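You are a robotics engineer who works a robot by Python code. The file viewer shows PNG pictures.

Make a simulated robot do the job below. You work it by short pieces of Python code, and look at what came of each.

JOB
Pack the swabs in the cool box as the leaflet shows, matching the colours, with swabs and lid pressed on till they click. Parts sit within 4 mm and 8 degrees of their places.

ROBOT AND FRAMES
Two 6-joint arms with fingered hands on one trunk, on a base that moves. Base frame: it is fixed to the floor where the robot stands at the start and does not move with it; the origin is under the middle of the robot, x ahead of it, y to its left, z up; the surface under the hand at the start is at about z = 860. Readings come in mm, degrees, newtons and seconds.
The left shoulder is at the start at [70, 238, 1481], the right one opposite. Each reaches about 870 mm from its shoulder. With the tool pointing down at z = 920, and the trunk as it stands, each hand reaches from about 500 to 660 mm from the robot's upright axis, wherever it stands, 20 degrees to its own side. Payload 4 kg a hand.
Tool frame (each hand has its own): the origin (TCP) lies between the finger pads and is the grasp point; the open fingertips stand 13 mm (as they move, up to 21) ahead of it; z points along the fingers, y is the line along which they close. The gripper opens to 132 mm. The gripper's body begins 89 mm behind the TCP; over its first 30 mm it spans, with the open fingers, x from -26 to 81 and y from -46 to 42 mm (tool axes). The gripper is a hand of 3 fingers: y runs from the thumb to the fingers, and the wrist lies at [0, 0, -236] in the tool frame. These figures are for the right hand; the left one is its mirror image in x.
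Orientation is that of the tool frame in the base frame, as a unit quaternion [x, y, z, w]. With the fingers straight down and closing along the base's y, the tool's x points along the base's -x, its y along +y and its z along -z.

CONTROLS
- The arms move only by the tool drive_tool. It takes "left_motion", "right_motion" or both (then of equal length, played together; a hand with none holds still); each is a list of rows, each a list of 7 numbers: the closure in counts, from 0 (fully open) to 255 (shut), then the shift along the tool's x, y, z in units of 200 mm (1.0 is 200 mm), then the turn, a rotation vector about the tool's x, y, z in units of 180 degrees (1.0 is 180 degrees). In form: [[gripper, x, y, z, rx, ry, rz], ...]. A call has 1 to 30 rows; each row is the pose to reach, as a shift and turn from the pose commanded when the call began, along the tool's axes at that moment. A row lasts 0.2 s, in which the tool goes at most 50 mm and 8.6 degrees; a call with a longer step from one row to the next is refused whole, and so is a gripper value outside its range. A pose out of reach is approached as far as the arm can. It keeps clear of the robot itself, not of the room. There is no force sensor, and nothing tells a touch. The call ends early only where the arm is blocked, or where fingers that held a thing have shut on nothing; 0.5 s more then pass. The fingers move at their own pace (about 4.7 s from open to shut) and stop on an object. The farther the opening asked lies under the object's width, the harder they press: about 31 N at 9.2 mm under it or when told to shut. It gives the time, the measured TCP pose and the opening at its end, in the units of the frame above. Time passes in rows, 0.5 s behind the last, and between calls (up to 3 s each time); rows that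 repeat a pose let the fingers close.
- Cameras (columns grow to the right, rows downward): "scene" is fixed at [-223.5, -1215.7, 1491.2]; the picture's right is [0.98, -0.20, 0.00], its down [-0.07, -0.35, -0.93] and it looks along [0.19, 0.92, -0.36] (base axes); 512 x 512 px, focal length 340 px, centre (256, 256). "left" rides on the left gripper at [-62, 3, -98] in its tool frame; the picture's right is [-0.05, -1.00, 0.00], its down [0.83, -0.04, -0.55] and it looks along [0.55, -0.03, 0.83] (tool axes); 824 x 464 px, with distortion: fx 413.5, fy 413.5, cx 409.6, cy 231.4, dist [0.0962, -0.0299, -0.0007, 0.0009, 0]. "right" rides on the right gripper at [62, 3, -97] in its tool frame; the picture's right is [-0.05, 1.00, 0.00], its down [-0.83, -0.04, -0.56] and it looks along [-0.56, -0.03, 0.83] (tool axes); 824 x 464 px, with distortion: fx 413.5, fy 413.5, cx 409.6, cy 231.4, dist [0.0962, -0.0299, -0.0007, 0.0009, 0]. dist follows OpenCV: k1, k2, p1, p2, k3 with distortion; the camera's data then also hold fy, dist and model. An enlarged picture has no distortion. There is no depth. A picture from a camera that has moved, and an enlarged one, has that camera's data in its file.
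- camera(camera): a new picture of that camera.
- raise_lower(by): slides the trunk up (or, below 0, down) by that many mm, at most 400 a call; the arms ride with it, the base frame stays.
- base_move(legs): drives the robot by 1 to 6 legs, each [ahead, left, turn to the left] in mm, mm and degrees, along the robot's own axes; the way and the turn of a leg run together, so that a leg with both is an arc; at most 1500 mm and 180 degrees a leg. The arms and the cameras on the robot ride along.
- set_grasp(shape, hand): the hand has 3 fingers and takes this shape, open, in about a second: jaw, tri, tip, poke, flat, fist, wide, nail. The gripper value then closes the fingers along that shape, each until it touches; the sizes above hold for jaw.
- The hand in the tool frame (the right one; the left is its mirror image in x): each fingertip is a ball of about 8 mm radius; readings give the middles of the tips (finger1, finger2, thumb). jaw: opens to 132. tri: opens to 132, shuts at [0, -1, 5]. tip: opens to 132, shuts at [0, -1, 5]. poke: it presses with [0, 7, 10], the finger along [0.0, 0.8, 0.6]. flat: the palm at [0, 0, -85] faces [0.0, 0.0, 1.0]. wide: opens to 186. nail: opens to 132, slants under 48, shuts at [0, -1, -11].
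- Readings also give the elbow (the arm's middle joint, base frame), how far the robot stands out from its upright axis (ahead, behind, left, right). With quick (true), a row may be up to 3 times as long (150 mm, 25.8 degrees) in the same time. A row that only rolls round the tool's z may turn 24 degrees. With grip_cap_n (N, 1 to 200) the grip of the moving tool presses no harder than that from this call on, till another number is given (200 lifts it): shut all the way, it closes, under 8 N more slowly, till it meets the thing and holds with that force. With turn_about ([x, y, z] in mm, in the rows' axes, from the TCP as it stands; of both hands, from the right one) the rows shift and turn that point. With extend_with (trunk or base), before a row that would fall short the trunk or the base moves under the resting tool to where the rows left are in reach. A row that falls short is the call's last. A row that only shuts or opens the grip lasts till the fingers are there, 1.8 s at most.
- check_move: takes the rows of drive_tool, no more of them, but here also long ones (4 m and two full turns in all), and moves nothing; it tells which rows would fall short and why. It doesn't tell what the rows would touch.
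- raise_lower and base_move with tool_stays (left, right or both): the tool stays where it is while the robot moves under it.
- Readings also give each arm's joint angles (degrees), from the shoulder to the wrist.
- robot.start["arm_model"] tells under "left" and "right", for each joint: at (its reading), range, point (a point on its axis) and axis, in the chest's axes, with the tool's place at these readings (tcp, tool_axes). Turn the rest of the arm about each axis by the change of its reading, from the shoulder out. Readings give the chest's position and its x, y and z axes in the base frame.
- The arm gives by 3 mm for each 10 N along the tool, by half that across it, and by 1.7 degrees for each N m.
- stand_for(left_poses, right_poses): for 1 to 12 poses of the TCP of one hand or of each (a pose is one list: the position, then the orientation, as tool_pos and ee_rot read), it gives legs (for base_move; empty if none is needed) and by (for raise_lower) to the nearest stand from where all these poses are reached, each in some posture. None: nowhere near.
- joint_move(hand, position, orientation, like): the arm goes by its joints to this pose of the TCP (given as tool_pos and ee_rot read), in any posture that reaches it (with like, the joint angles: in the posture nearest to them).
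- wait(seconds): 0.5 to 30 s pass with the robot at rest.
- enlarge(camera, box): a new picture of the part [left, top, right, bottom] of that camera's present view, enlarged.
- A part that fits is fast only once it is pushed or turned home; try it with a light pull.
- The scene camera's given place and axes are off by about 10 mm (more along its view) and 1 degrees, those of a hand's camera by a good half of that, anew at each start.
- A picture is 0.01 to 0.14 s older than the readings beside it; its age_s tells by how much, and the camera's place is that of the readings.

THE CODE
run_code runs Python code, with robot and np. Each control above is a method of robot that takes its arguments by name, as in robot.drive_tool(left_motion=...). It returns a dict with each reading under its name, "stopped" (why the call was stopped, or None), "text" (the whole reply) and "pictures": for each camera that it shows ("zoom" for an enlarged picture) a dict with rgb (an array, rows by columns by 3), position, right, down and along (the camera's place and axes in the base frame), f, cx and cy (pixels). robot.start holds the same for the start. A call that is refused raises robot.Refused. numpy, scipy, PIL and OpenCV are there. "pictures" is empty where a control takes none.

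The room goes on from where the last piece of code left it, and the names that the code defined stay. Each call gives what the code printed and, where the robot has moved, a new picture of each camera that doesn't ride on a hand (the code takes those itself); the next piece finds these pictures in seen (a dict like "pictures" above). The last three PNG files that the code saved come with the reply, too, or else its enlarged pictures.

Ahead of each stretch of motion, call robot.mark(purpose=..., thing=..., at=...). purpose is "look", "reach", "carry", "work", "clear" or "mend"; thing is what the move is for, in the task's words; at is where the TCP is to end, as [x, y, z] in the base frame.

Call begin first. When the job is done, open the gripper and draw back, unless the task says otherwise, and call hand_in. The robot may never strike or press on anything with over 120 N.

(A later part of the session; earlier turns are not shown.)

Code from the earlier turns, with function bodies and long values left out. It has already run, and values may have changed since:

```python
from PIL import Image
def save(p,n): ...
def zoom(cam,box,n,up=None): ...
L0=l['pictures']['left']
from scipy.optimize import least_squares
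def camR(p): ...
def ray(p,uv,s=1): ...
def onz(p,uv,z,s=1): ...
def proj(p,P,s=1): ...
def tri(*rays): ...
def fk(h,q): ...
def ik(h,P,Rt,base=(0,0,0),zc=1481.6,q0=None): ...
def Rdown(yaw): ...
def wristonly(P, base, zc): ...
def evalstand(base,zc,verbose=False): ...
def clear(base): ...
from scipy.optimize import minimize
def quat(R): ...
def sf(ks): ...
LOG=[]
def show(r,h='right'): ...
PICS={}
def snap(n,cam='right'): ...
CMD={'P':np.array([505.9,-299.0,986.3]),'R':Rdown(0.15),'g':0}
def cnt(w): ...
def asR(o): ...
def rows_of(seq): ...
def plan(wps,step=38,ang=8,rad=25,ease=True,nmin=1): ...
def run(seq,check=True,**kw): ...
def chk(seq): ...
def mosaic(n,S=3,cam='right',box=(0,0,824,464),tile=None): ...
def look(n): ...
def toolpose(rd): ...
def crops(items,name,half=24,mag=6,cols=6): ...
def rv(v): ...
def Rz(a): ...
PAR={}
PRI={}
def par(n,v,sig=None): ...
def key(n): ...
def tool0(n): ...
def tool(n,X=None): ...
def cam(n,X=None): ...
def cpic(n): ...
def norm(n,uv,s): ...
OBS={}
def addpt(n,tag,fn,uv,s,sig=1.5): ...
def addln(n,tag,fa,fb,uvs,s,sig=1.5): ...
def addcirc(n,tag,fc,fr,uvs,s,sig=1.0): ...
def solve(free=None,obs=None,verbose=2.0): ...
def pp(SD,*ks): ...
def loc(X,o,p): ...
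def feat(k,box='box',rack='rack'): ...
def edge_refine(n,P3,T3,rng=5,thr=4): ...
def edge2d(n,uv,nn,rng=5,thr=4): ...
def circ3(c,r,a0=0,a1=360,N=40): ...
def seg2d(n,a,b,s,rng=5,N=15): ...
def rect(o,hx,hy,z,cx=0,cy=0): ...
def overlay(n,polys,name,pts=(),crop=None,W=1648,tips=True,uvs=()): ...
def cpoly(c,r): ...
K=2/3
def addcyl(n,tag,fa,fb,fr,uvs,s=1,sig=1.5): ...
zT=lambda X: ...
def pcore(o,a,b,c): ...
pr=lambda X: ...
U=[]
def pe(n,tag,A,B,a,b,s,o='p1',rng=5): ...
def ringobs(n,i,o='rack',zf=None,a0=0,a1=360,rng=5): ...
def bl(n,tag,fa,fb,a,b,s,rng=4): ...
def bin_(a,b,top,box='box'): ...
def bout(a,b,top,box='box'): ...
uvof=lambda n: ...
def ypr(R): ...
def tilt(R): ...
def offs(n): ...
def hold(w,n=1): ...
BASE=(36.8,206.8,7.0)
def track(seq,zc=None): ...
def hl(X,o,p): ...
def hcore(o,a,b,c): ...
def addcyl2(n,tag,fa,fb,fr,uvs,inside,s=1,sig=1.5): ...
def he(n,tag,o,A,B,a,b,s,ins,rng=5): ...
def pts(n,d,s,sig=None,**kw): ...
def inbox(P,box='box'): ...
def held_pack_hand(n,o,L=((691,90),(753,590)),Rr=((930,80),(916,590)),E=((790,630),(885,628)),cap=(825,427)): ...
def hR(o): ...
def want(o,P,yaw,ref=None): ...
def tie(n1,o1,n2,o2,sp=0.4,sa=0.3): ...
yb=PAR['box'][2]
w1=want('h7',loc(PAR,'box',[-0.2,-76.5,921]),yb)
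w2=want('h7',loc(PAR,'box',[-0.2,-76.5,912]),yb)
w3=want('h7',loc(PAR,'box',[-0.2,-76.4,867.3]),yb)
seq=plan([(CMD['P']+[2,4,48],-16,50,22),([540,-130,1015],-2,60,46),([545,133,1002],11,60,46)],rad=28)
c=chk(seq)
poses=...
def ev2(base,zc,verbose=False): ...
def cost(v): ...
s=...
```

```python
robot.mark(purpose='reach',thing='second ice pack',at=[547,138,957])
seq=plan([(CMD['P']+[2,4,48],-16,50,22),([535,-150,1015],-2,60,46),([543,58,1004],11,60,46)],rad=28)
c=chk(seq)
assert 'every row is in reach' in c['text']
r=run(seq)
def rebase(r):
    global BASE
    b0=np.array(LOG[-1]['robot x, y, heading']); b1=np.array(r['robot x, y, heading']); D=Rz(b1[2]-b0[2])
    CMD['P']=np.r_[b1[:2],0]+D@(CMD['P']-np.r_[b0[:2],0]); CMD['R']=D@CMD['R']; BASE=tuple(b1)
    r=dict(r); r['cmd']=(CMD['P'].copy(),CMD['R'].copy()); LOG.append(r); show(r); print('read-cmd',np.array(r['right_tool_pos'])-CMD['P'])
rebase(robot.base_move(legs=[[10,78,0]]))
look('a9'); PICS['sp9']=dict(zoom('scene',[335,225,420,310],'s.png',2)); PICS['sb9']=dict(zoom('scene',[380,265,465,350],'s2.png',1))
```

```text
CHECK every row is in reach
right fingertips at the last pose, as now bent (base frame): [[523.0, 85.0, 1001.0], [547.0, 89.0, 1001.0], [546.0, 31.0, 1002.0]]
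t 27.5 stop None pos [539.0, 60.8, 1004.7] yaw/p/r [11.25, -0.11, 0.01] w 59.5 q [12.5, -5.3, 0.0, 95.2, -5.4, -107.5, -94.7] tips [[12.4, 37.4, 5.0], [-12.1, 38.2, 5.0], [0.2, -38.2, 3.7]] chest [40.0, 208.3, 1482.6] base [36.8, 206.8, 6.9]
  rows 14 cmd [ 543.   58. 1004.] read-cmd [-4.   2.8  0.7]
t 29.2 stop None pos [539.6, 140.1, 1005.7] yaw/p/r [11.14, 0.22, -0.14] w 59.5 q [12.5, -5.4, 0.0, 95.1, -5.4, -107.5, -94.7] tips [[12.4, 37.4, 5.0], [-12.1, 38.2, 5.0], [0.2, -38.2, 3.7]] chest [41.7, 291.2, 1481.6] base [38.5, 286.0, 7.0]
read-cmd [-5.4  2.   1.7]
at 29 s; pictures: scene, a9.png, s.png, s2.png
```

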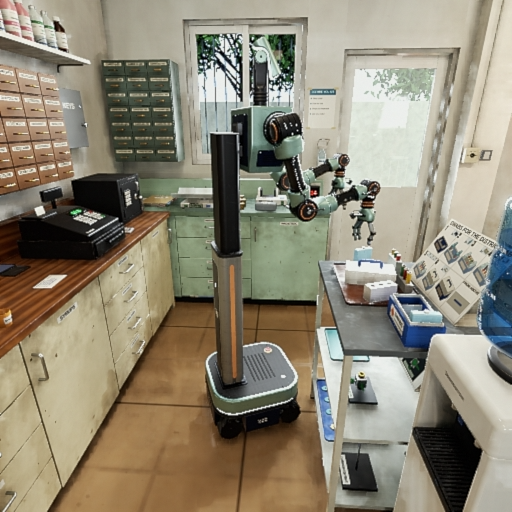

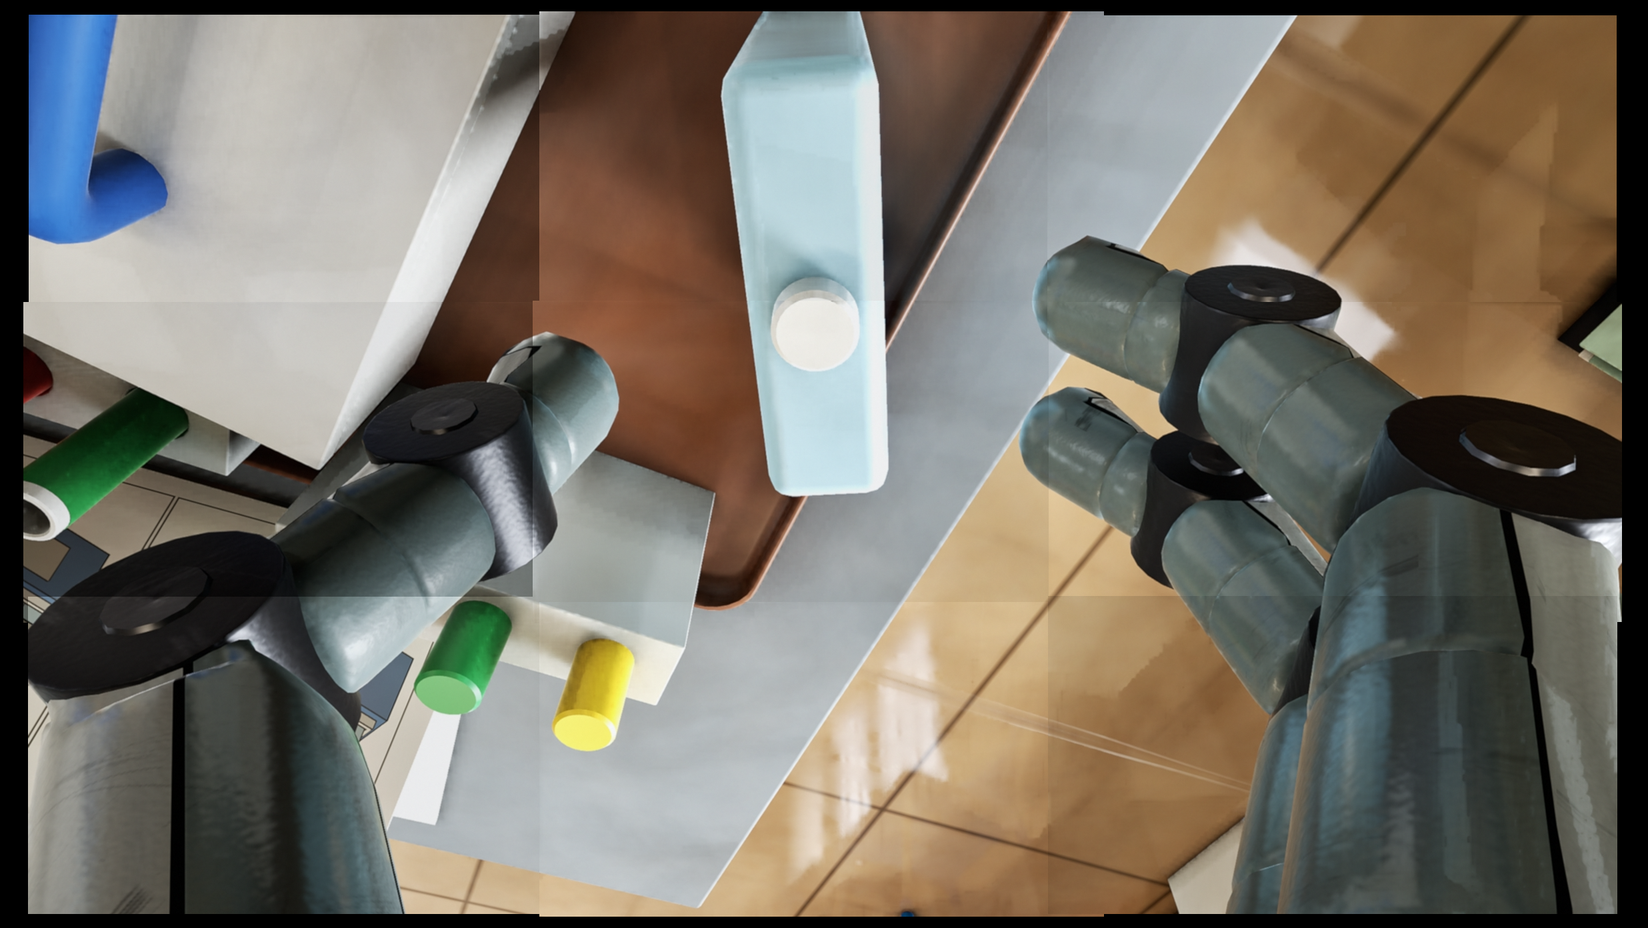

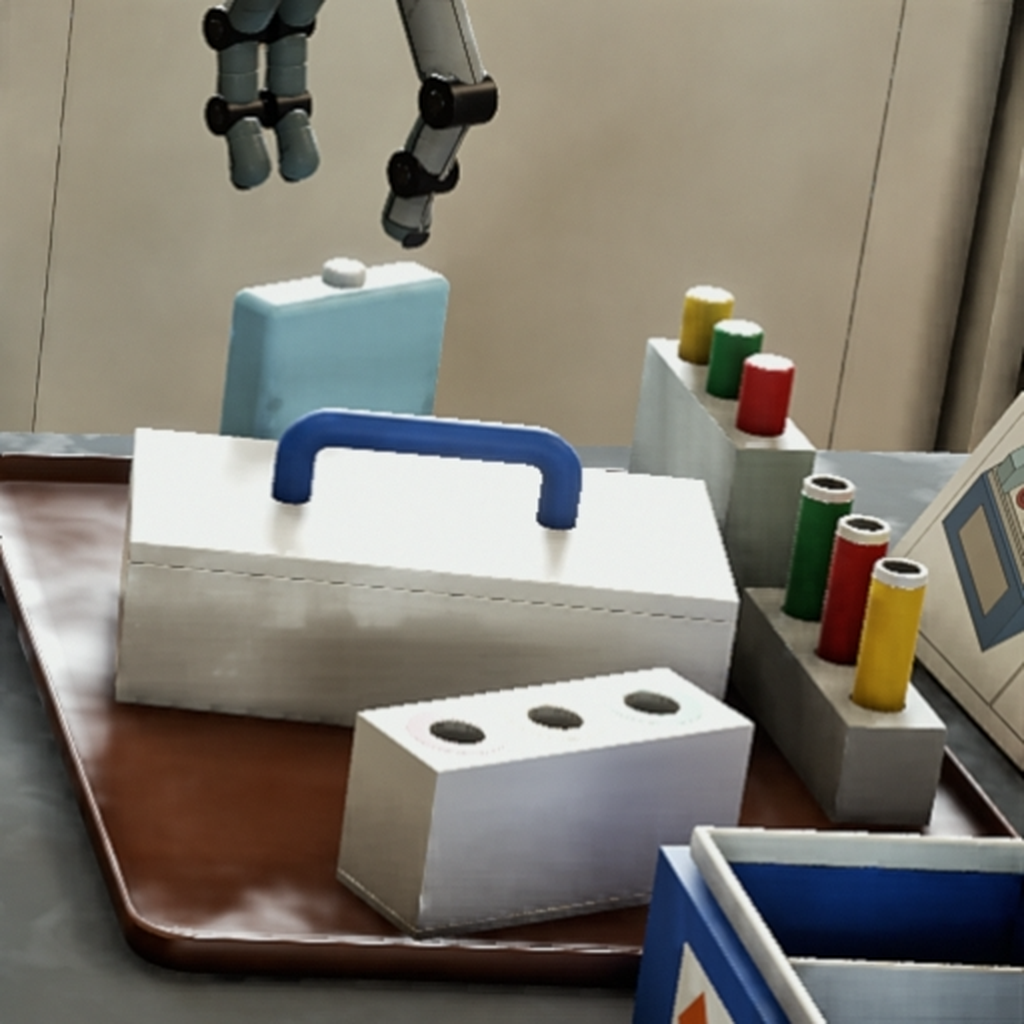

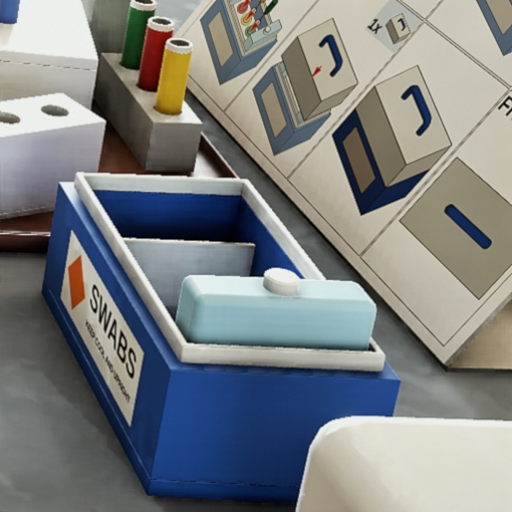

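```python
c0=np.array([506,-299,0.]); CMD['P']=c0+Rz(0.25)@(CMD['P']-c0)+[-1.5,1,1]; CMD['R']=Rz(0.25)@CMD['R']; LOG[-1]['cmd']=(CMD['P'].copy(),CMD['R'].copy())
par('p2',[547,140,11])
def pe2(n,tag,o,A,B,a,b,s,ins,rng=5):
    u=seg2d(n,a,b,s,rng); U.append((n,u)); addcyl2(n,tag,pcore(o,*A),pcore(o,*B),pr,u,np.array(ins)/s,1,1.5 if n[0]!='s' else 0.8)
ins=(812,200)
pe2('a9m','pl','p2',(-1,-1,1),(1,-1,1),(724,115),(768,460),K,ins); pe2('a9m','pr','p2',(-1,1,1),(1,1,1),(879,105),(888,455),K,ins)
pe2('a9m','pe','p2',(1,-1,1),(1,1,1),(800,495),(862,492),K,ins)
pe2('a9m','v1','p2',(-1,-1,0),(-1,-1,1),(731,65),(760,18),K,ins); pe2('a9m','v2','p2',(-1,1,0),(-1,1,1),(873,58),(862,18),K,ins)
addpt('a9m','cap',lambda X:loc(X,'p2',[0,0,zT(X)+X['pcap'][1]]),(816,333),K,2)
addpt('sp9','cap',lambda X:loc(X,'p2',[0,0,zT(X)+X['pcap'][1]]),(344,265),2,2.5)
ins=(340,340)
pe2('sp9','v1','p2',(-1,1,0),(-1,1,1),(234,315),(222,425),2,ins); pe2('sp9','v2','p2',(1,-1,0),(1,-1,1),(448,300),(435,405),2,ins)
# lid: x along its length
par('lid',[512,5,-28]); par('ld',[99.6,54.4,58])
def lf(a,b,t,o='lid'): return lambda X: loc(X,o,[a*X['ld'][0],b*X['ld'][1],zT(X)+t*X['ld'][2]])
addpt('a9m','lid++',lf(1,1,1),(319,470),K,1.5)
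bl('a9m','lidb',lf(1,1,0),lf(-1,1,0),(568,25),(425,340),K); bl('a9m','lide',lf(1,1,1),lf(1,-1,1),(60,349),(300,461),K)
for k,uv in {(-1,1,1):(135,429),(-1,-1,1):(131,543),(-1,-1,0):(115,701),(1,-1,1):(738,601),(1,1,1):(703,479)}.items(): addpt('sp9','lid'+str(k),lf(*k),uv,2,2.5)
# swab stand and tube stand: y along the row
par('ss',[665,45,-15]); par('sd',[14,57,76]); par('sw',[36,8.2,100])   # pitch, cap radius, cap top over tray
def sf_(a,b,t): return lambda X: loc(X,'ss',[a*X['sd'][0],b*X['sd'][1],zT(X)+t*X['sd'][2]])
for k,uv in {(-1,1,0):(715,493),(-1,1,1):(685,647),(1,1,1):(656,705)}.items(): addpt('a9m','ss'+str(k),sf_(*k),uv,K,1.5)
for k,uv in {(-1,1,1):(270,225),(-1,-1,1):(389,378),(1,-1,1):(508,381)}.items(): addpt('stubes','ss'+str(k),sf_(*k),uv,2,2.5)
par('swy',[675,80]); par('swg',[665,45]); par('swr',[656,10])
def swf(c): return lambda X: np.r_[X['sw'+c],zT(X)+X['sw'][2]]
addpt('a9m','swy',swf('y'),(585,733),K,1.5); addpt('a9m','swg',swf('g'),(445,694),K,1.5)
for c,uv in {'y':(357,161),'g':(398,208),'r':(442,258)}.items(): addpt('stubes','sw'+c,swf(c),uv,2,2.5)
PRI['sw']=(np.array([36,8.2,100]),np.array([2,1,20.]))
for c,i in (('y',1),('g',0),('r',-1)): OBS[('stubes','tie'+c)]=(lambda c,i:lambda X,C:(X['sw'+c]-loc(X,'ss',[0,i*X['sw'][0],0])[:2])/0.7)(c,i)
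par('ts',[625,-80,-15]); par('td',[16,57,33]); par('tu',[36,8,78],[2,1,20])
def tf_(a,b,t): return lambda X: loc(X,'ts',[a*X['td'][0],b*X['td'][1],zT(X)+t*X['td'][2]])
for k,uv in {(-1,1,1):(405,578),(-1,-1,1):(553,772),(1,-1,1):(693,776),(-1,-1,0):(531,909),(1,-1,0):(668,912)}.items(): addpt('stubes','ts'+str(k),tf_(*k),uv,2,2.5)
addpt('a9m','ts++',tf_(1,1,1),(226,475),K,2)
par('tug',[635,-45]); par('tur',[625,-80]); par('tuy',[616,-115])
def tuf(c): return lambda X: np.r_[X['tu'+c],zT(X)+X['tu'][2]]
for c,uv in {'g':(526,429),'r':(576,486),'y':(628,548)}.items(): addpt('stubes','tu'+c,tuf(c),uv,2,2)
for c,i in (('g',1),('r',0),('y',-1)): OBS[('stubes','tiet'+c)]=(lambda c,i:lambda X,C:(X['tu'+c]-loc(X,'ts',[0,i*X['tu'][0],0])[:2])/1.0)(c,i)
SD=solve(); pp(SD,'mount','scene','zt','ztray','p2','pd','lid','ld','ss','sd','sw','swy','swg','swr','ts','td','tu','tug','tur','tuy','pose_a9'); print(offs('a9'))
```

```text
rms 0.32
  big ('a1m', 'sh+-') 2.0
  big ('a4m', 'ring1') 2.8
  big ('sb6', 'v2') 2.9
mount [-4.13, -0.12, -1.24, 0.5, -0.7, -0.15] +- [0.47, 0.43, 2.42, 0.07, 0.07, 0.1]
scene [3.23, 7.56, 2.3, -0.17, 0.08, 0.4] +- [3.2, 1.95, 3.43, 0.07, 0.08, 0.11]
zt [859.11] +- [2.41]
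ztray [4.13] +- [0.41]
p2 [546.27, 140.1, 12.42] +- [0.5, 0.59, 0.22]
pd [42.98, 12.91, 99.28] +- [0.23, 0.06, 0.4]
lid [513.62, 10.99, -26.01] +- [0.68, 0.79, 0.22]
ld [99.23, 55.29, 61.34] +- [0.42, 0.82, 0.6]
ss [662.72, 61.71, -15.8] +- [0.7, 0.84, 0.37]
sd [14.12, 55.38, 75.14] +- [0.32, 0.55, 0.57]
sw [36.21, 8.2, 101.18] +- [0.78, 1.0, 0.55]
swy [672.54, 96.51] +- [0.75, 0.81]
swg [662.54, 61.34] +- [0.72, 0.8]
swr [652.98, 26.75] +- [0.94, 1.27]
ts [624.44, -78.02, -15.22] +- [0.61, 0.79, 0.35]
td [15.71, 55.49, 35.29] +- [0.26, 0.58, 0.5]
tu [35.97, 8.0, 84.25] +- [0.96, 1.0, 0.57]
tug [633.9, -43.41] +- [0.88, 1.21]
tur [624.56, -77.9] +- [0.82, 1.08]
tuy [614.89, -112.79] +- [0.87, 1.16]
pose_a9 [-0.02, 0.1, 0.57, -0.02, 0.01, 0.02] +- [0.48, 0.49, 0.39, 0.07, 0.08, 0.08]
(array([-1.6,  0.3,  0.8]), array([-0.1,  0.1, -0.2]))
at 29 s; pictures: none, as the robot has not moved
```

```python
o,oa=offs('a9'); yw=PAR['p2'][2]; G=np.r_[PAR['p2'][:2],zT(PAR)]-Rdown(yw)@[0,1.3,93.0]
robot.mark(purpose='reach',thing='second ice pack',at=G.tolist())
seq=plan([(G-o+[0,0,25],yw+0.1,46),(G-o,yw+0.1,40,14)],step=20,rad=15)
r=run(seq); q=look('a10')
print(proj(cpic('a10m'),loc(PAR,'p2',[0,0,zT(PAR)+PAR['pcap'][1]]),K))
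def small(n,W=1000): 
    im=Image.open(n+'.png'); im.resize((W,int(im.height*W/im.width)),Image.LANCZOS).save(n+'.png')
```

```text
t 30.4 stop None pos [548.0, 136.4, 955.5] yaw/p/r [12.17, 0.01, 0.11] w 39.4 q [12.7, -4.3, 0.0, 85.8, -4.1, -98.5, -94.9] tips [[12.5, 27.3, 4.8], [-11.8, 26.9, 4.6], [0.0, -27.6, 3.3]] chest [40.4, 285.0, 1481.6] base [38.5, 285.6, 7.0]
  rows 4 cmd [548.1 138.6 955.4] read-cmd [-0.1 -2.2  0.1]
[[854.2 460.7]]
at 30 s; pictures: scene, a10.png
```

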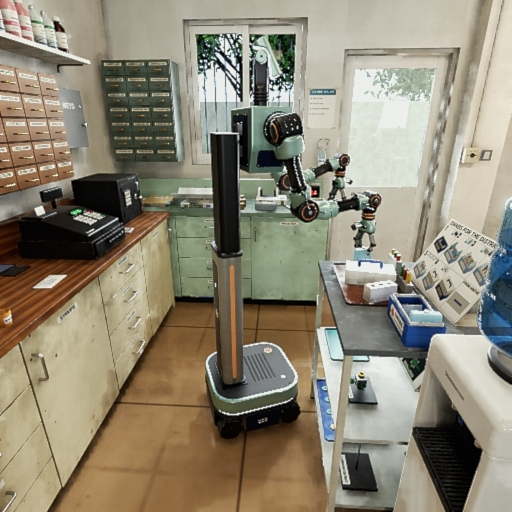

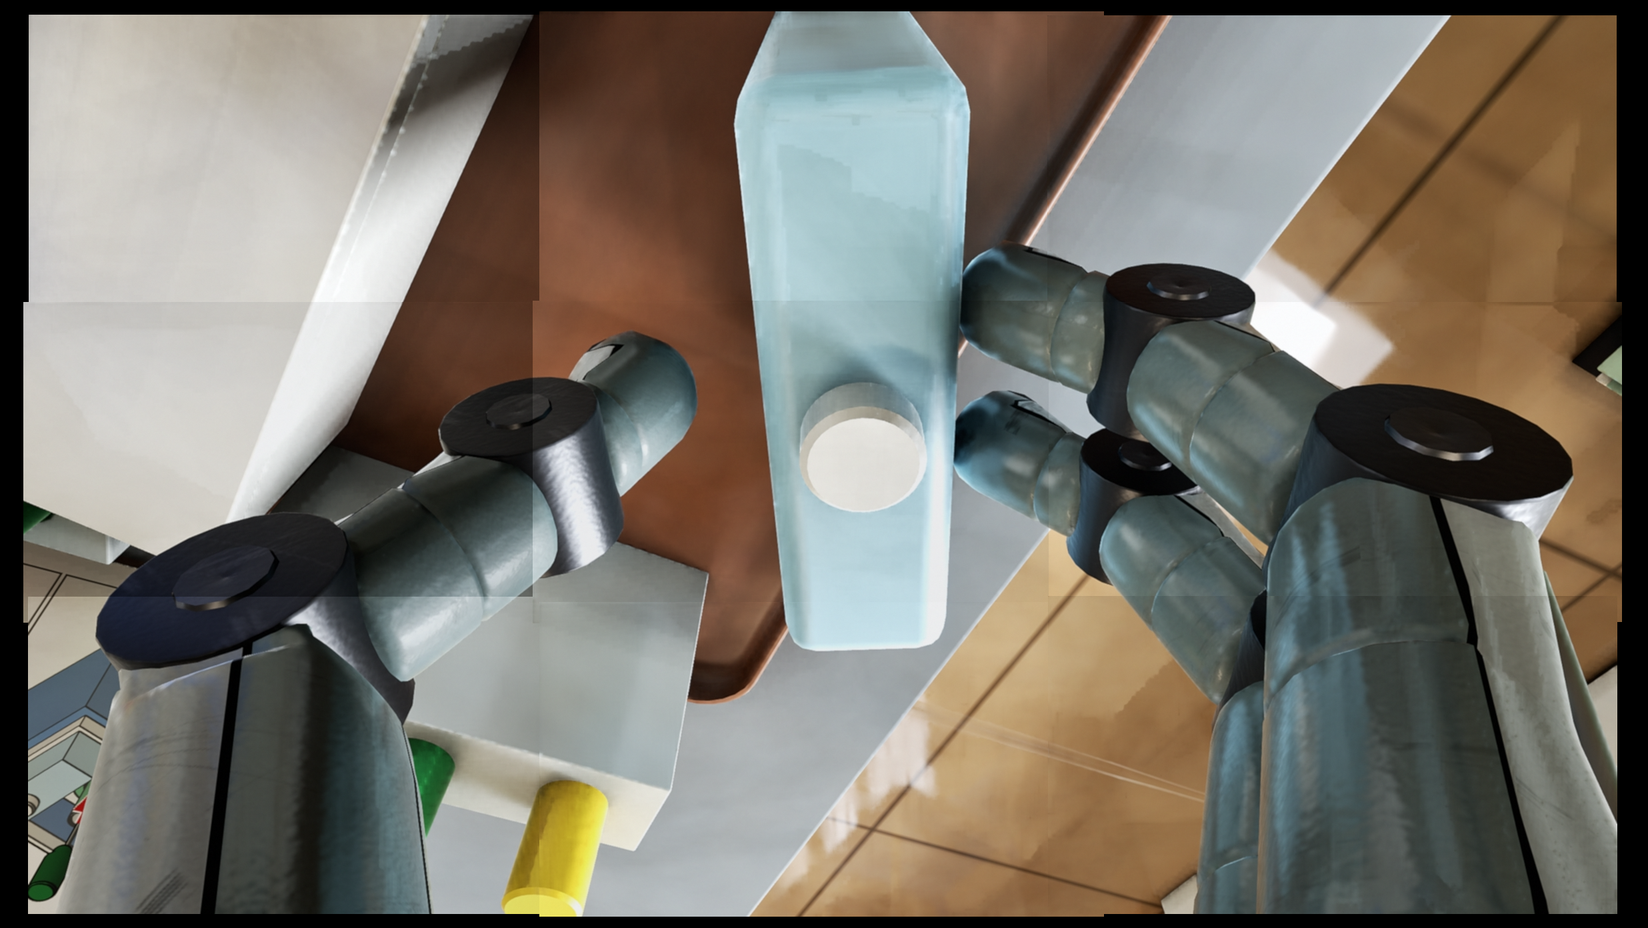

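```python
r=run([(CMD['P']+CMD['R']@[0,3.8,0],CMD['R'],cnt(34))])
def quick(n,box=(312,130,512,300),W=600):
    p=robot.enlarge(camera='right',box=list(box))['pictures']['zoom']; im=Image.fromarray(p['rgb'].astype(np.uint8)); im.save(n+'.png'); return p
q=look('a11'); small('a11',824)
```

```text
t 31.1 stop None pos [545.2, 140.8, 956.3] yaw/p/r [12.17, 0.01, 0.11] w 32.1 q [12.5, -4.8, 0.0, 86.0, -4.6, -98.5, -94.9] tips [[11.7, 25.2, 5.2], [-11.5, 24.5, 5.5], [-0.2, -24.1, 3.8]] chest [40.4, 285.0, 1481.6] base [38.5, 285.6, 7.0]
  rows 1 cmd [547.3 142.3 955.4] read-cmd [-2.1 -1.5  0.9]
at 31 s; pictures: scene, a11.png
```

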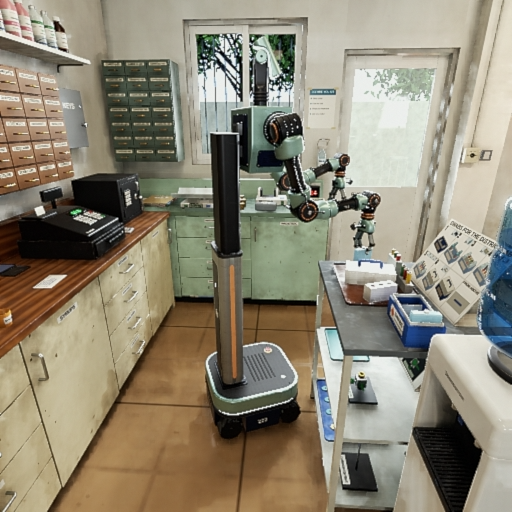

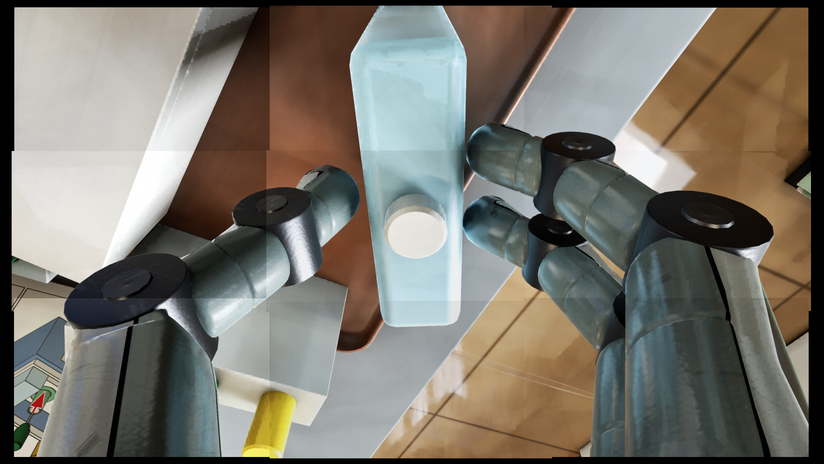

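```python
r=run(hold(10),grip_cap_n=20)
def onvplane(p,uv,P0,nrm,s):
    o,d=ray(p,uv,s); return o+d*((P0-o)@nrm)/(d@nrm)
cs9=cpic('sp9'); nl=Rz(PAR['lid'][2])@[0,1,0]; l0=np.r_[PAR['lid'][:2],0]
for q in [(430,416),(430,452),(273,485),(312,485),(539,505),(578,505)]:
    print(q,inbox(onvplane(cs9,q,l0,nl,2),'lid'))
yb=PAR['box'][2]; T=loc(PAR,'box',[0,76.2-2,956])-Rdown(yb)@[0,0.8,92.5]; print(T)
seq=plan([(CMD['P']+[2,0,84],CMD['R'],None,25),([562,40,1060],5,None),([545,-80,1060],-3,None),(T,yb,None)],rad=22)
track(seq); chk(seq)
```

```text
t 32.5 stop None pos [545.4, 140.3, 956.8] yaw/p/r [12.17, 0.14, 0.22] w 24.9 q [12.5, -4.8, 0.0, 86.2, -4.7, -98.7, -94.9] tips [[12.8, 19.1, 4.7], [-12.4, 19.5, 4.9], [-0.4, -18.5, 2.7]] chest [40.9, 284.6, 1481.6] base [38.5, 285.6, 7.0]
  rows 1 cmd [547.3 142.3 955.4] read-cmd [-1.9 -2.   1.4]
(430, 416) [ -1.4   0.  960.4]
(430, 452) [  0.2  -0.  946.9]
(273, 485) [-51.3   0.  928.8]
(312, 485) [-38.    0.  930.2]
(539, 505) [ 38.6   0.  930.8]
(578, 505) [ 51.5   0.  932.2]
[ 491.4 -291.4 1048.5]
[547.7 142.3 970.1] [  12.9   -5.5   88.2   -5.4 -101.3  -95.3] 0.0
[548.2 142.3 994.7] [  13.6   -5.8   91.8   -5.8 -105.5  -95.7] 0.0
[ 548.8  142.2 1019.2] [  14.6   -6.1   94.9   -6.2 -109.6  -96.1] 0.0
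[ 551.1  127.7 1041.7] [  15.8   -3.6   97.7   -3.8 -113.6  -95. ] 0.0
[ 555.6   91.5 1049.6] [  16.3    3.2   98.6    3.4 -115.   -91.3] 0.0
[ 560.    55.2 1056.8] [  16.7   10.2   98.6   10.8 -115.3  -87.4] 0.0
[ 558.9   18.1 1060. ] [  15.8   17.4   98.8   18.4 -114.3  -83.7] 0.0
[ 553.7  -18.9 1060. ] [  13.9   24.7   98.8   26.  -112.   -80.1] 0.0
[ 548.4  -55.8 1060. ] [  11.8   32.    98.    33.3 -108.7  -77.1] 0.0
[ 541.7  -92.5 1059.3] [   9.2   39.2   96.8   40.2 -104.6  -74.8] 0.0
[ 532.7 -128.7 1057.3] [  5.9  46.3  95.2  46.9 -99.6 -73.2] 0.0
[ 523.5 -164.9 1055.4] [  2.3  53.   92.8  53.2 -94.1 -72.5] 0.0
[ 514.3 -201.  1053.4] [ -1.4  59.   89.6  59.1 -88.6 -72.8] 0.0
[ 505.2 -237.1 1051.4] [ -4.8  64.1  85.6  64.6 -83.4 -74.3] 0.0
[ 496.  -273.3 1049.5] [ -7.5  67.9  80.7  69.4 -79.2 -76.8] 0.0
[ 491.4 -291.4 1048.5] [ -8.4  69.2  77.8  71.3 -77.7 -78.6] 0.0
CHECK every row is in reach
right fingertips at the last pose, as now bent (base frame): [[482.0, -272.0, 1044.0], [506.0, -279.0, 1044.0], [483.0, -312.0, 1046.0]]
at 33 s; pictures: scene
```

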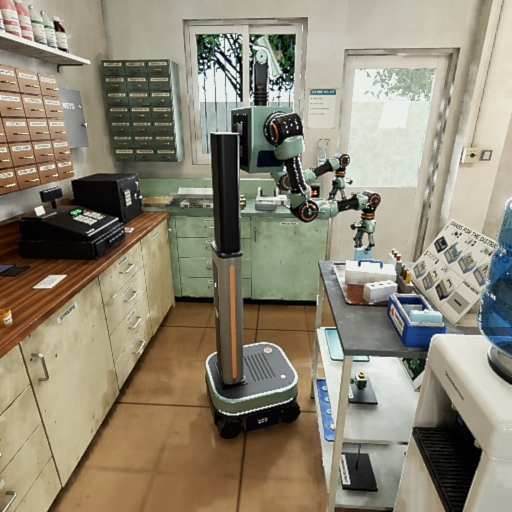

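```python
robot.mark(purpose='carry',thing='second ice pack',at=[float(T[0]),float(T[1]),960.])
seq=plan([(CMD['P']+[4,0,84],CMD['R'],None,25),([584,55,1066],5,None),([570,-60,1066],-3,None),(T,yb,None)],rad=25)
def go(seq,**kw):
    c=robot.check_move(right_motion=rows_of(seq))
    assert 'every row is in reach' in c['text'],c['text']
    return run(seq,**kw)
r=go(seq); look('a12'); PICS['sb12']=dict(zoom('scene',[375,250,460,335],'s.png',2))
```

```text
t 37.1 stop None pos [489.2, -292.4, 1048.8] yaw/p/r [-16.21, -0.13, 0.1] w 24.3 q [-9.3, 69.9, 0.0, 78.5, 72.0, -76.7, -77.9] tips [[12.8, 19.1, 4.7], [-12.4, 19.5, 4.9], [-0.4, -18.5, 2.7]] chest [41.2, 283.8, 1481.7] base [38.5, 285.6, 7.0]
  rows 17 cmd [ 491.4 -291.4 1048.5] read-cmd [-2.2 -1.   0.3]
at 37 s; pictures: scene, a12.png, s.png
```

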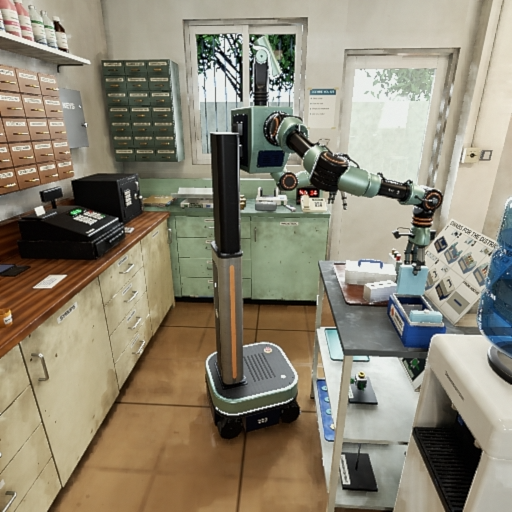

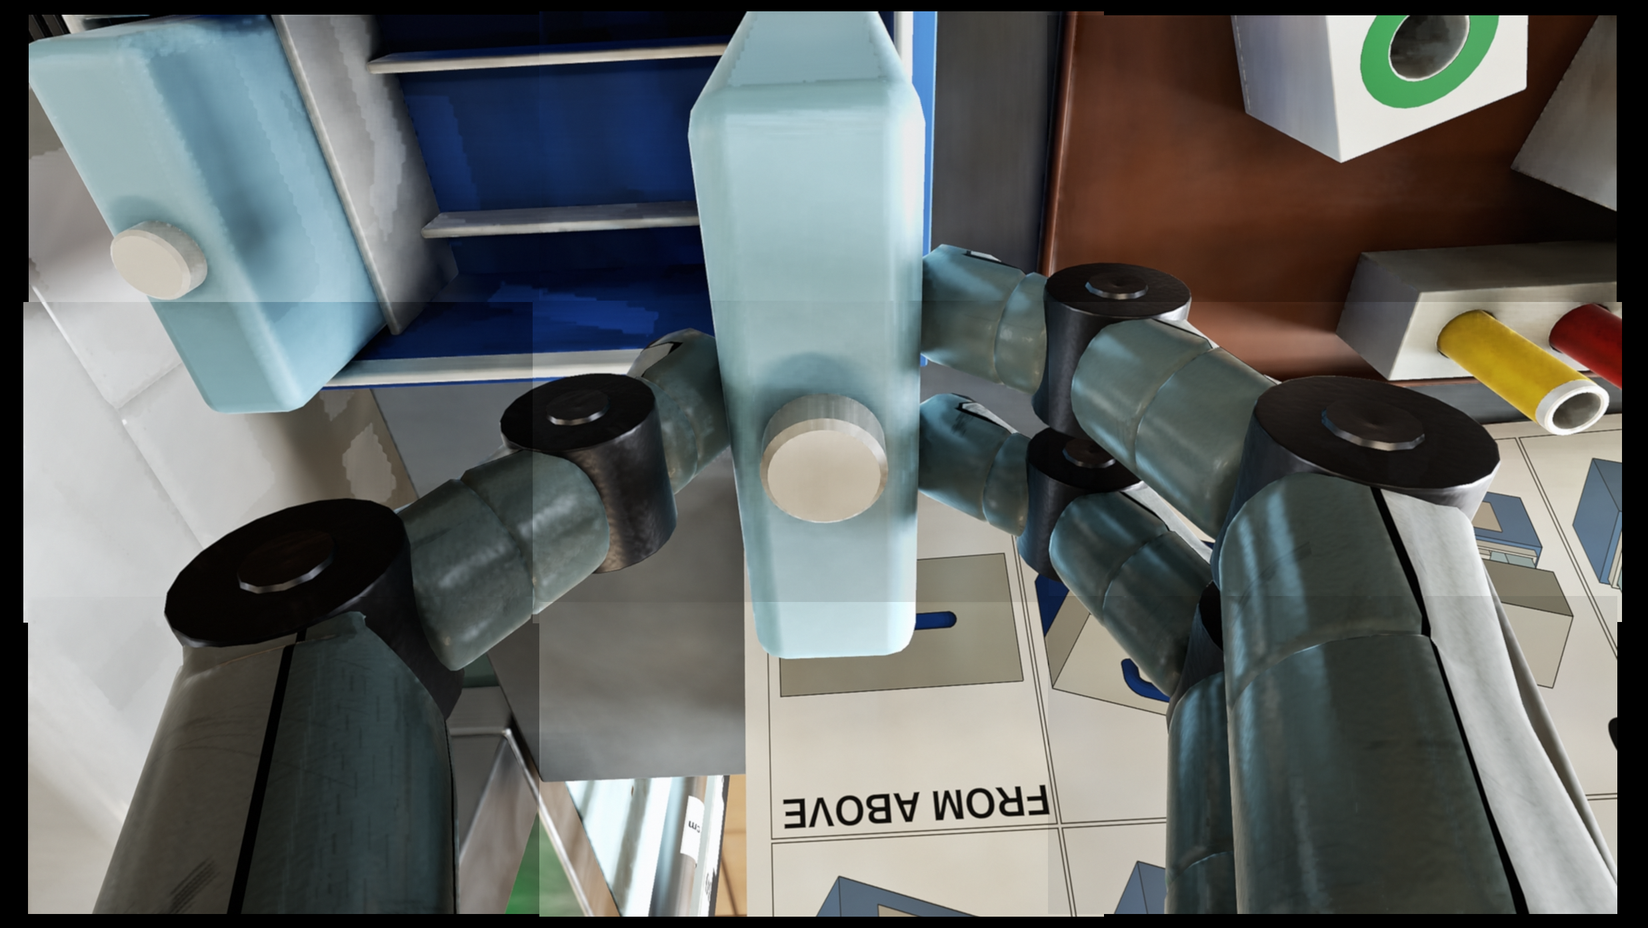

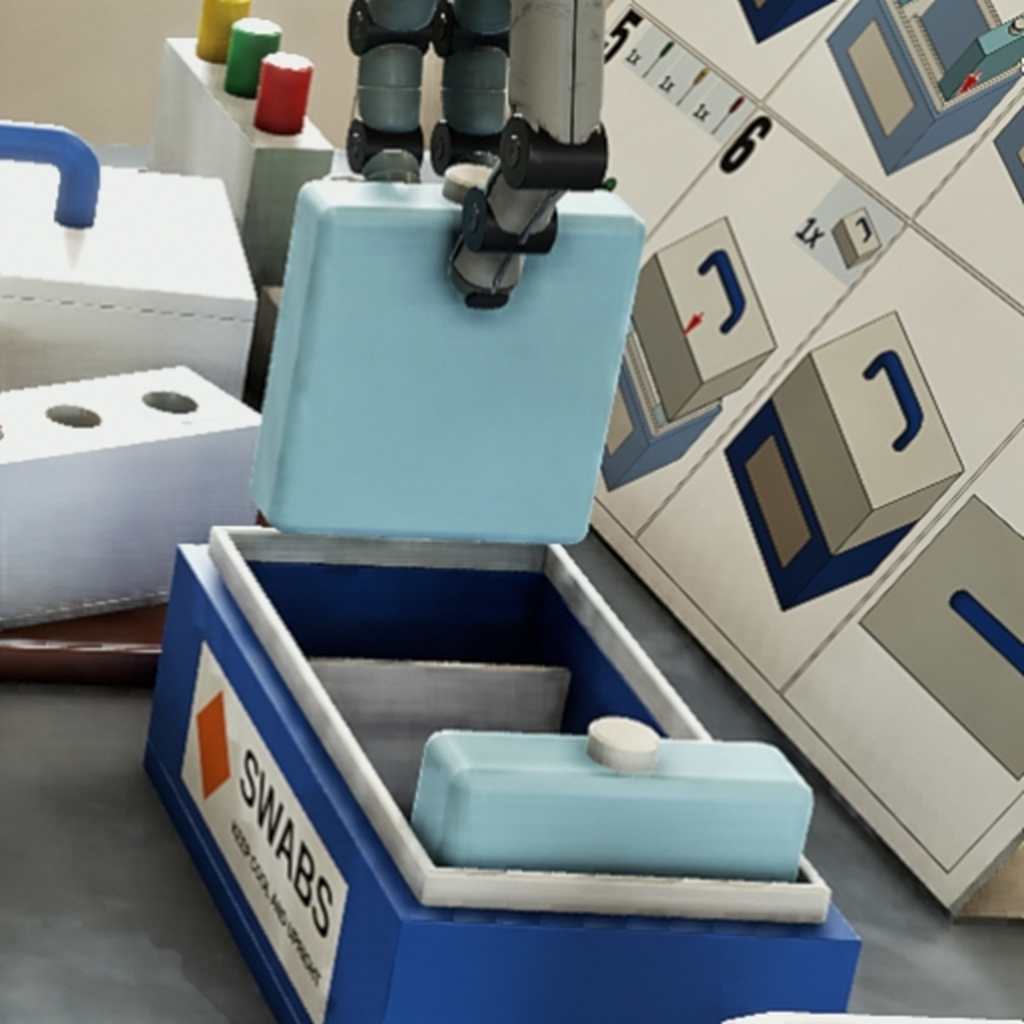

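```python
par('h12',[491,-290,956,0,0,-16]); n='a12m'
held_pack_hand(n,'h12',L=((690,155),(752,615)),Rr=((924,140),(915,615)),E=((790,658),(885,654)),cap=(824.5,473))
he(n,'v1','h12',(-1,-1,0),(-1,-1,1),(701,95),(743,20),K,(812,100)); he(n,'v2','h12',(-1,1,0),(-1,1,1),(896,48),(881,18),K,(812,100))
pts(n,{'dR+':(395,333),'rib+R':(424,232),'rib-R':(369,68),'r2':(1003,553),'r3':(1023,681),'r4':(780,696),'kt+-':(1341,162),'kt++':(1527,89),'kb+-':(1245,113)},K)
bl(n,'i1',bin_(1,1,0),bin_(1,-1,0),(370,359),(630,350),K)
bl(n,'s1',feat('sh++'),feat('sh-+'),(936,25),(932,230),K)
for k,uv in {(-1,-1,0):(1362,253),(1,-1,0):(1336,335),(-1,-1,1):(1421,291),(1,-1,1):(1389,381)}.items(): addpt(n,'ts'+str(k),tf_(*k),uv,K,2)
addpt(n,'tuy',tuf('y'),(1576,410),K,1.5); addpt(n,'lid',lf(1,-1,0),(1511,169),K,2)
ins=(430,400); n='sb12'
he(n,'v1','h12',(-1,1,0),(-1,1,1),(294,218),(263,405),2,ins)
he(n,'v2','h12',(1,-1,0),(1,-1,1),(641,250),(590,515),2,ins)
he(n,'b1','h12',(-1,-1,0),(1,-1,0),(295,531),(545,542),2,ins)
he(n,'t1','h12',(-1,1,1),(1,1,1),(322,180),(430,183),2,ins)
pts(n,{'sh-+':(178,545),'sh--':(402,919),'sh+-':(862,941),'bo-+':(143,764),'r3':(975,496),'r2':(861,622),'dL+':(570,670)},2)
bl(n,'i3',bin_(-1,1,0),bin_(1,1,0),(260,562),(530,571),2)
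SD=solve(); pp(SD,'mount','zt','box','pd','h12','pose_a12','tuy','tu')
print('bottom',inbox(hl(PAR,'h12',[0,0,0])),'top',inbox(hl(PAR,'h12',[0,0,PAR['pd'][2]])),'offs',offs('a12'))
print('pack1 cap',inbox(tri(ray(cpic('a12m'),(150,264),K),ray(cpic('sb12'),(624,734),2))[0]))
```

```text
rms 0.33
  big ('a1m', 'sh+-') 2.1
  big ('a4m', 'ring1') 2.8
  big ('sb6', 'v2') 2.8
  big ('sb12', 'b1') 2.3
  big ('sb12', 't1') 2.4
mount [-4.2, -0.22, -1.24, 0.49, -0.69, -0.19] +- [0.43, 0.39, 2.41, 0.06, 0.07, 0.09]
zt [859.15] +- [2.4]
box [471.13, -361.82, -16.09] +- [0.45, 0.43, 0.1]
pd [43.02, 12.91, 99.34] +- [0.21, 0.06, 0.37]
h12 [490.62, -292.98, 957.02, -0.48, 0.26, -16.06] +- [0.47, 0.44, 2.41, 0.19, 0.26, 0.2]
pose_a12 [-0.14, -0.08, -0.1, 0.01, 0.01, 0.07] +- [0.3, 0.3, 0.28, 0.07, 0.07, 0.06]
tuy [615.07, -112.81] +- [0.64, 0.68]
tu [36.11, 8.0, 84.21] +- [0.85, 1.0, 0.52]
bottom [ -0.4  71.5 957. ] top [  -0.2   72.5 1056.4] offs (array([-1.9, -1.6,  0.1]), array([ 0.1, -0.1, -0.1]))
pack1 cap [ -0.1 -75.4 974.3]
at 37 s; pictures: none, as the robot has not moved
```

```python
yb=PAR['box'][2]
w1=want('h12',loc(PAR,'box',[0,74.8,948]),yb); w2=want('h12',loc(PAR,'box',[0,76.0,925]),yb)
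r=run(plan([(*w1,None,10),(*w2,None,9)],rad=3)); look('a13'); PICS['sb13']=dict(zoom('scene',[375,250,460,335],'s.png',1))
print(offs('a13'))
```

```text
t 38.4 stop None pos [490.3, -288.6, 1016.2] yaw/p/r [-16.21, -0.19, 0.55] w 24.3 q [-5.5, 63.3, 0.0, 74.3, 66.1, -77.5, -81.2] tips [[12.8, 19.1, 4.7], [-12.4, 19.5, 4.9], [-0.4, -18.5, 2.7]] chest [41.4, 283.8, 1481.7] base [38.5, 285.6, 7.0]
  rows 5 cmd [ 492.6 -287.9 1016.5] read-cmd [-2.3 -0.7 -0.3]
(array([-3.1, -1.6,  0.3]), array([ 0.2,  0.1, -0.1]))
at 38 s; pictures: scene, a13.png, s.png
```

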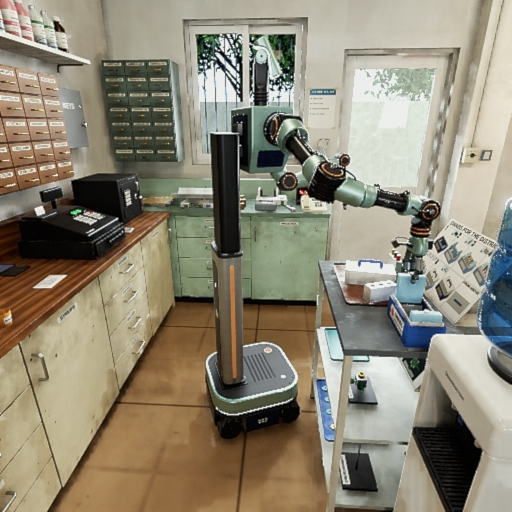

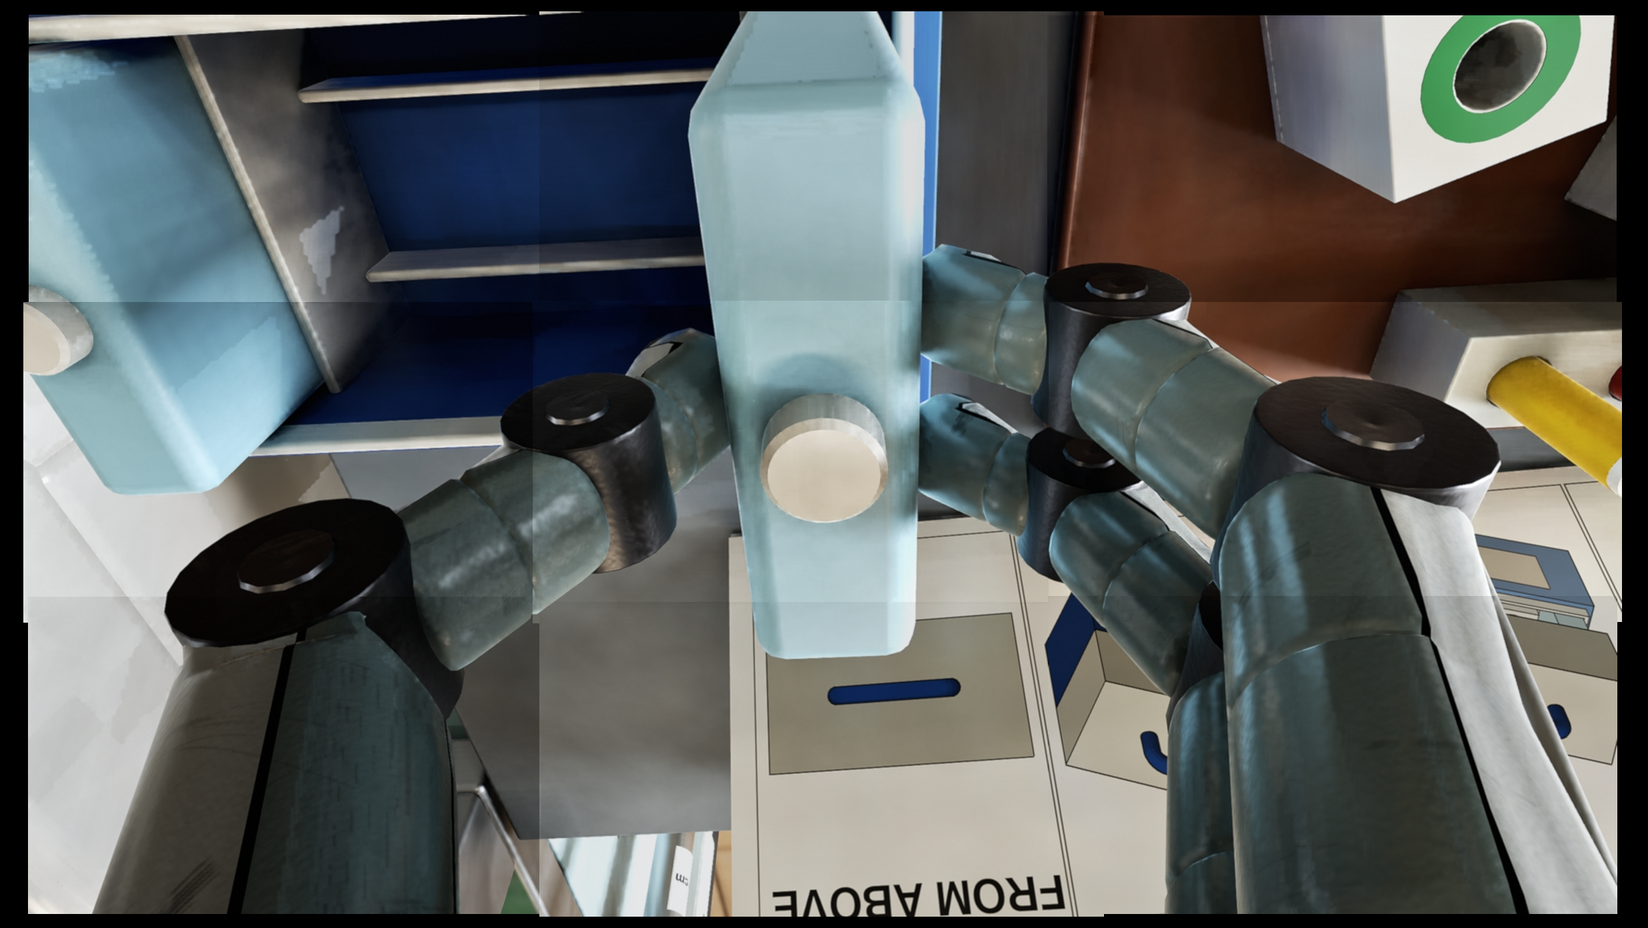

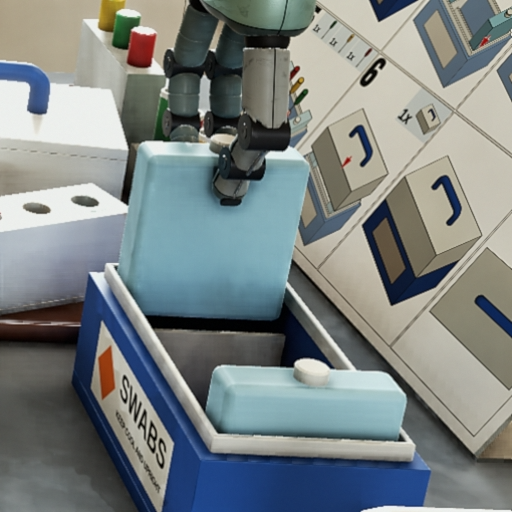

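```python
par('h13',[491,-289,925,0,0,-16]); n='a13m'
pts(n,{'dR+':(334,391),'rib+R':(368,276),'rib-R':(300,96),'r2':(1011,613),'r3':(1034,757),'r4':(770,774),'kt+-':(1395,202),'kt++':(1607,120),'kb+-':(1276,141)},K)
tie('a12m','h12',n,'h13',0.15,0.15); ringobs(n,1,a0=-90,a1=100)
he('sb13','v2','h13',(1,-1,0),(1,-1,1),(306,180),(283,305),1,(220,240),rng=4); he('sb13','b1','h13',(-1,-1,0),(1,-1,0),(150,315),(272,320),1,(220,240),rng=4)
SD=solve(); pp(SD,'box','h13','pose_a13','rack','rd','ring')
b=inbox(hl(PAR,'h13',[0,0,0])); print('bottom',b,'top',inbox(hl(PAR,'h13',[0,0,PAR['pd'][2]])),'offs',offs('a13'))
assert abs(b[0])<2.5 and abs(b[1]-76.2)<2
yb=PAR['box'][2]
w1=want('h13',loc(PAR,'box',[0,76.4,921]),yb); w2=want('h13',loc(PAR,'box',[0,76.4,912]),yb); w3=want('h13',loc(PAR,'box',[0,76.3,867.8]),yb)
r=run(plan([(*w1,None,5),(*w2,None,7),(*w3,None,13)],rad=2)); look('a14'); small('a14',824); PICS['sb14']=dict(zoom('scene',[375,250,460,335],'s.png',1))
```

```text
rms 0.33
  big ('a1m', 'sh+-') 2.1
  big ('a4m', 'ring1') 2.7
  big ('sb6', 'v2') 2.7
  big ('sb12', 'b1') 2.3
  big ('sb12', 't1') 2.4
box [471.05, -361.7, -16.1] +- [0.44, 0.42, 0.1]
h13 [490.54, -289.82, 925.07, 0.03, 0.2, -16.15] +- [0.52, 0.51, 2.41, 0.24, 0.28, 0.25]
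pose_a13 [-0.08, -0.94, -0.19, -0.02, 0.02, -0.02] +- [0.28, 0.35, 0.27, 0.07, 0.07, 0.05]
rack [474.48, -146.95, 5.48] +- [0.27, 0.31, 0.14]
rd [57.64, 21.91, 59.28] +- [0.17, 0.12, 0.28]
ring [36.02, 15.49] +- [0.14, 0.06]
bottom [ -1.2  74.5 925.1] top [  -0.9   74.5 1024.4] offs (array([-3.2, -2.6,  0.1]), array([ 0.1,  0.1, -0.1]))
t 40.3 stop None pos [490.4, -289.5, 960.6] yaw/p/r [-16.21, -0.53, 0.5] w 24.3 q [0.5, 53.5, 0.0, 65.1, 56.7, -75.5, -87.4] tips [[12.8, 19.1, 4.7], [-12.4, 19.5, 4.9], [-0.4, -18.5, 2.7]] chest [39.9, 283.0, 1481.1] base [38.5, 285.6, 7.0]
  rows 7 cmd [ 493.9 -286.5  959.2] read-cmd [-3.5 -3.   1.4]
at 40 s; pictures: scene, a14.png, s.png
```

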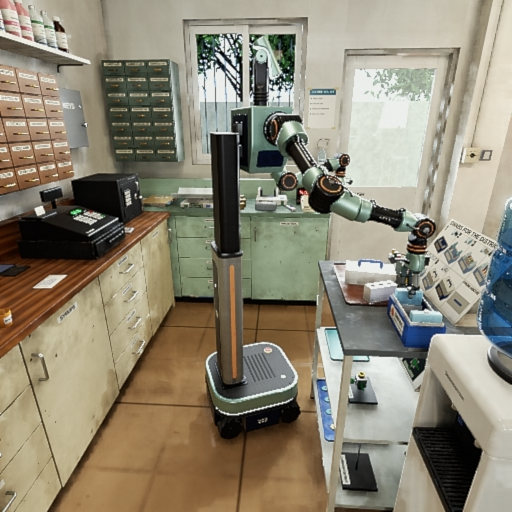

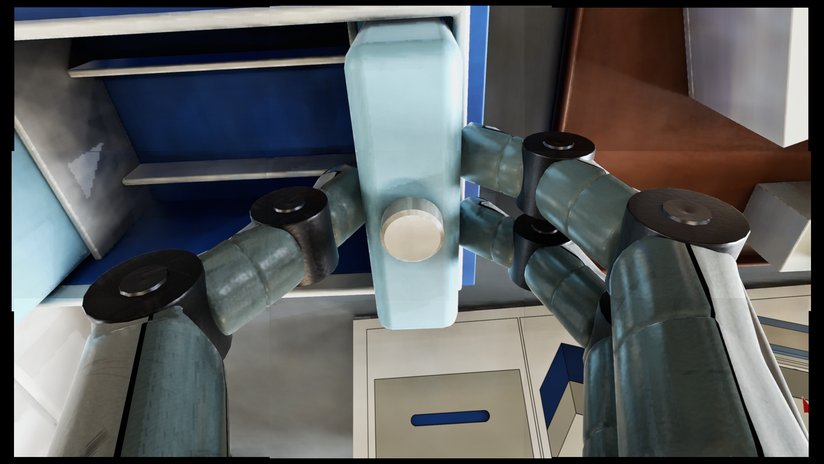

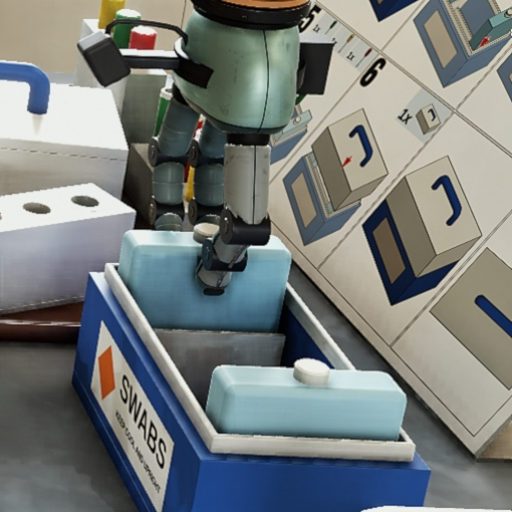

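```python
def knuckle(nh,uvh,ns,uvs,x0):
    P,R=tool(nh); ch,cs_=cpic(nh),cpic(ns)
    f=lambda v:np.r_[proj(ch,P+R@[x0+v[0],v[1],v[2]],K)[0]-uvh,proj(cs_,P+R@[-x0-v[0],v[1],v[2]],2)[0]-uvs]
    s=least_squares(f,[9,0,-20]); return s.x,np.abs(s.fun).max().round(1)
print('open 42: finger dist',knuckle('a4m',(1197,285),'sp4',(611,432),12),'mid',knuckle('a4m',(1453,432),'sp4',(678,279),12))
print('thumb dist',knuckle('a4m',(502,405),'sp4',(177,336),0),'mid',knuckle('a4m',(216,578),'sp4',(107,184),0))
print('grip 25: finger dist',knuckle('a5m',(1122,284),'sp5',(565,434),12),'thumb',knuckle('a5m',(580,404),'sp5',(227,345),0))
```

```text
open 42: finger dist (array([ 7.5, 44.6, -9. ]), np.float64(1.6)) mid (array([  8.2,  52.9, -42. ]), np.float64(2.1))
thumb dist (array([  9.6, -37. , -13.1]), np.float64(0.8)) mid (array([ 10.1, -53.2, -43.3]), np.float64(3.3))
grip 25: finger dist (array([ 7.5, 36.6, -7.9]), np.float64(0.6)) thumb (array([  9.6, -27.3, -13.6]), np.float64(2.3))
at 40 s; pictures: none, as the robot has not moved
```

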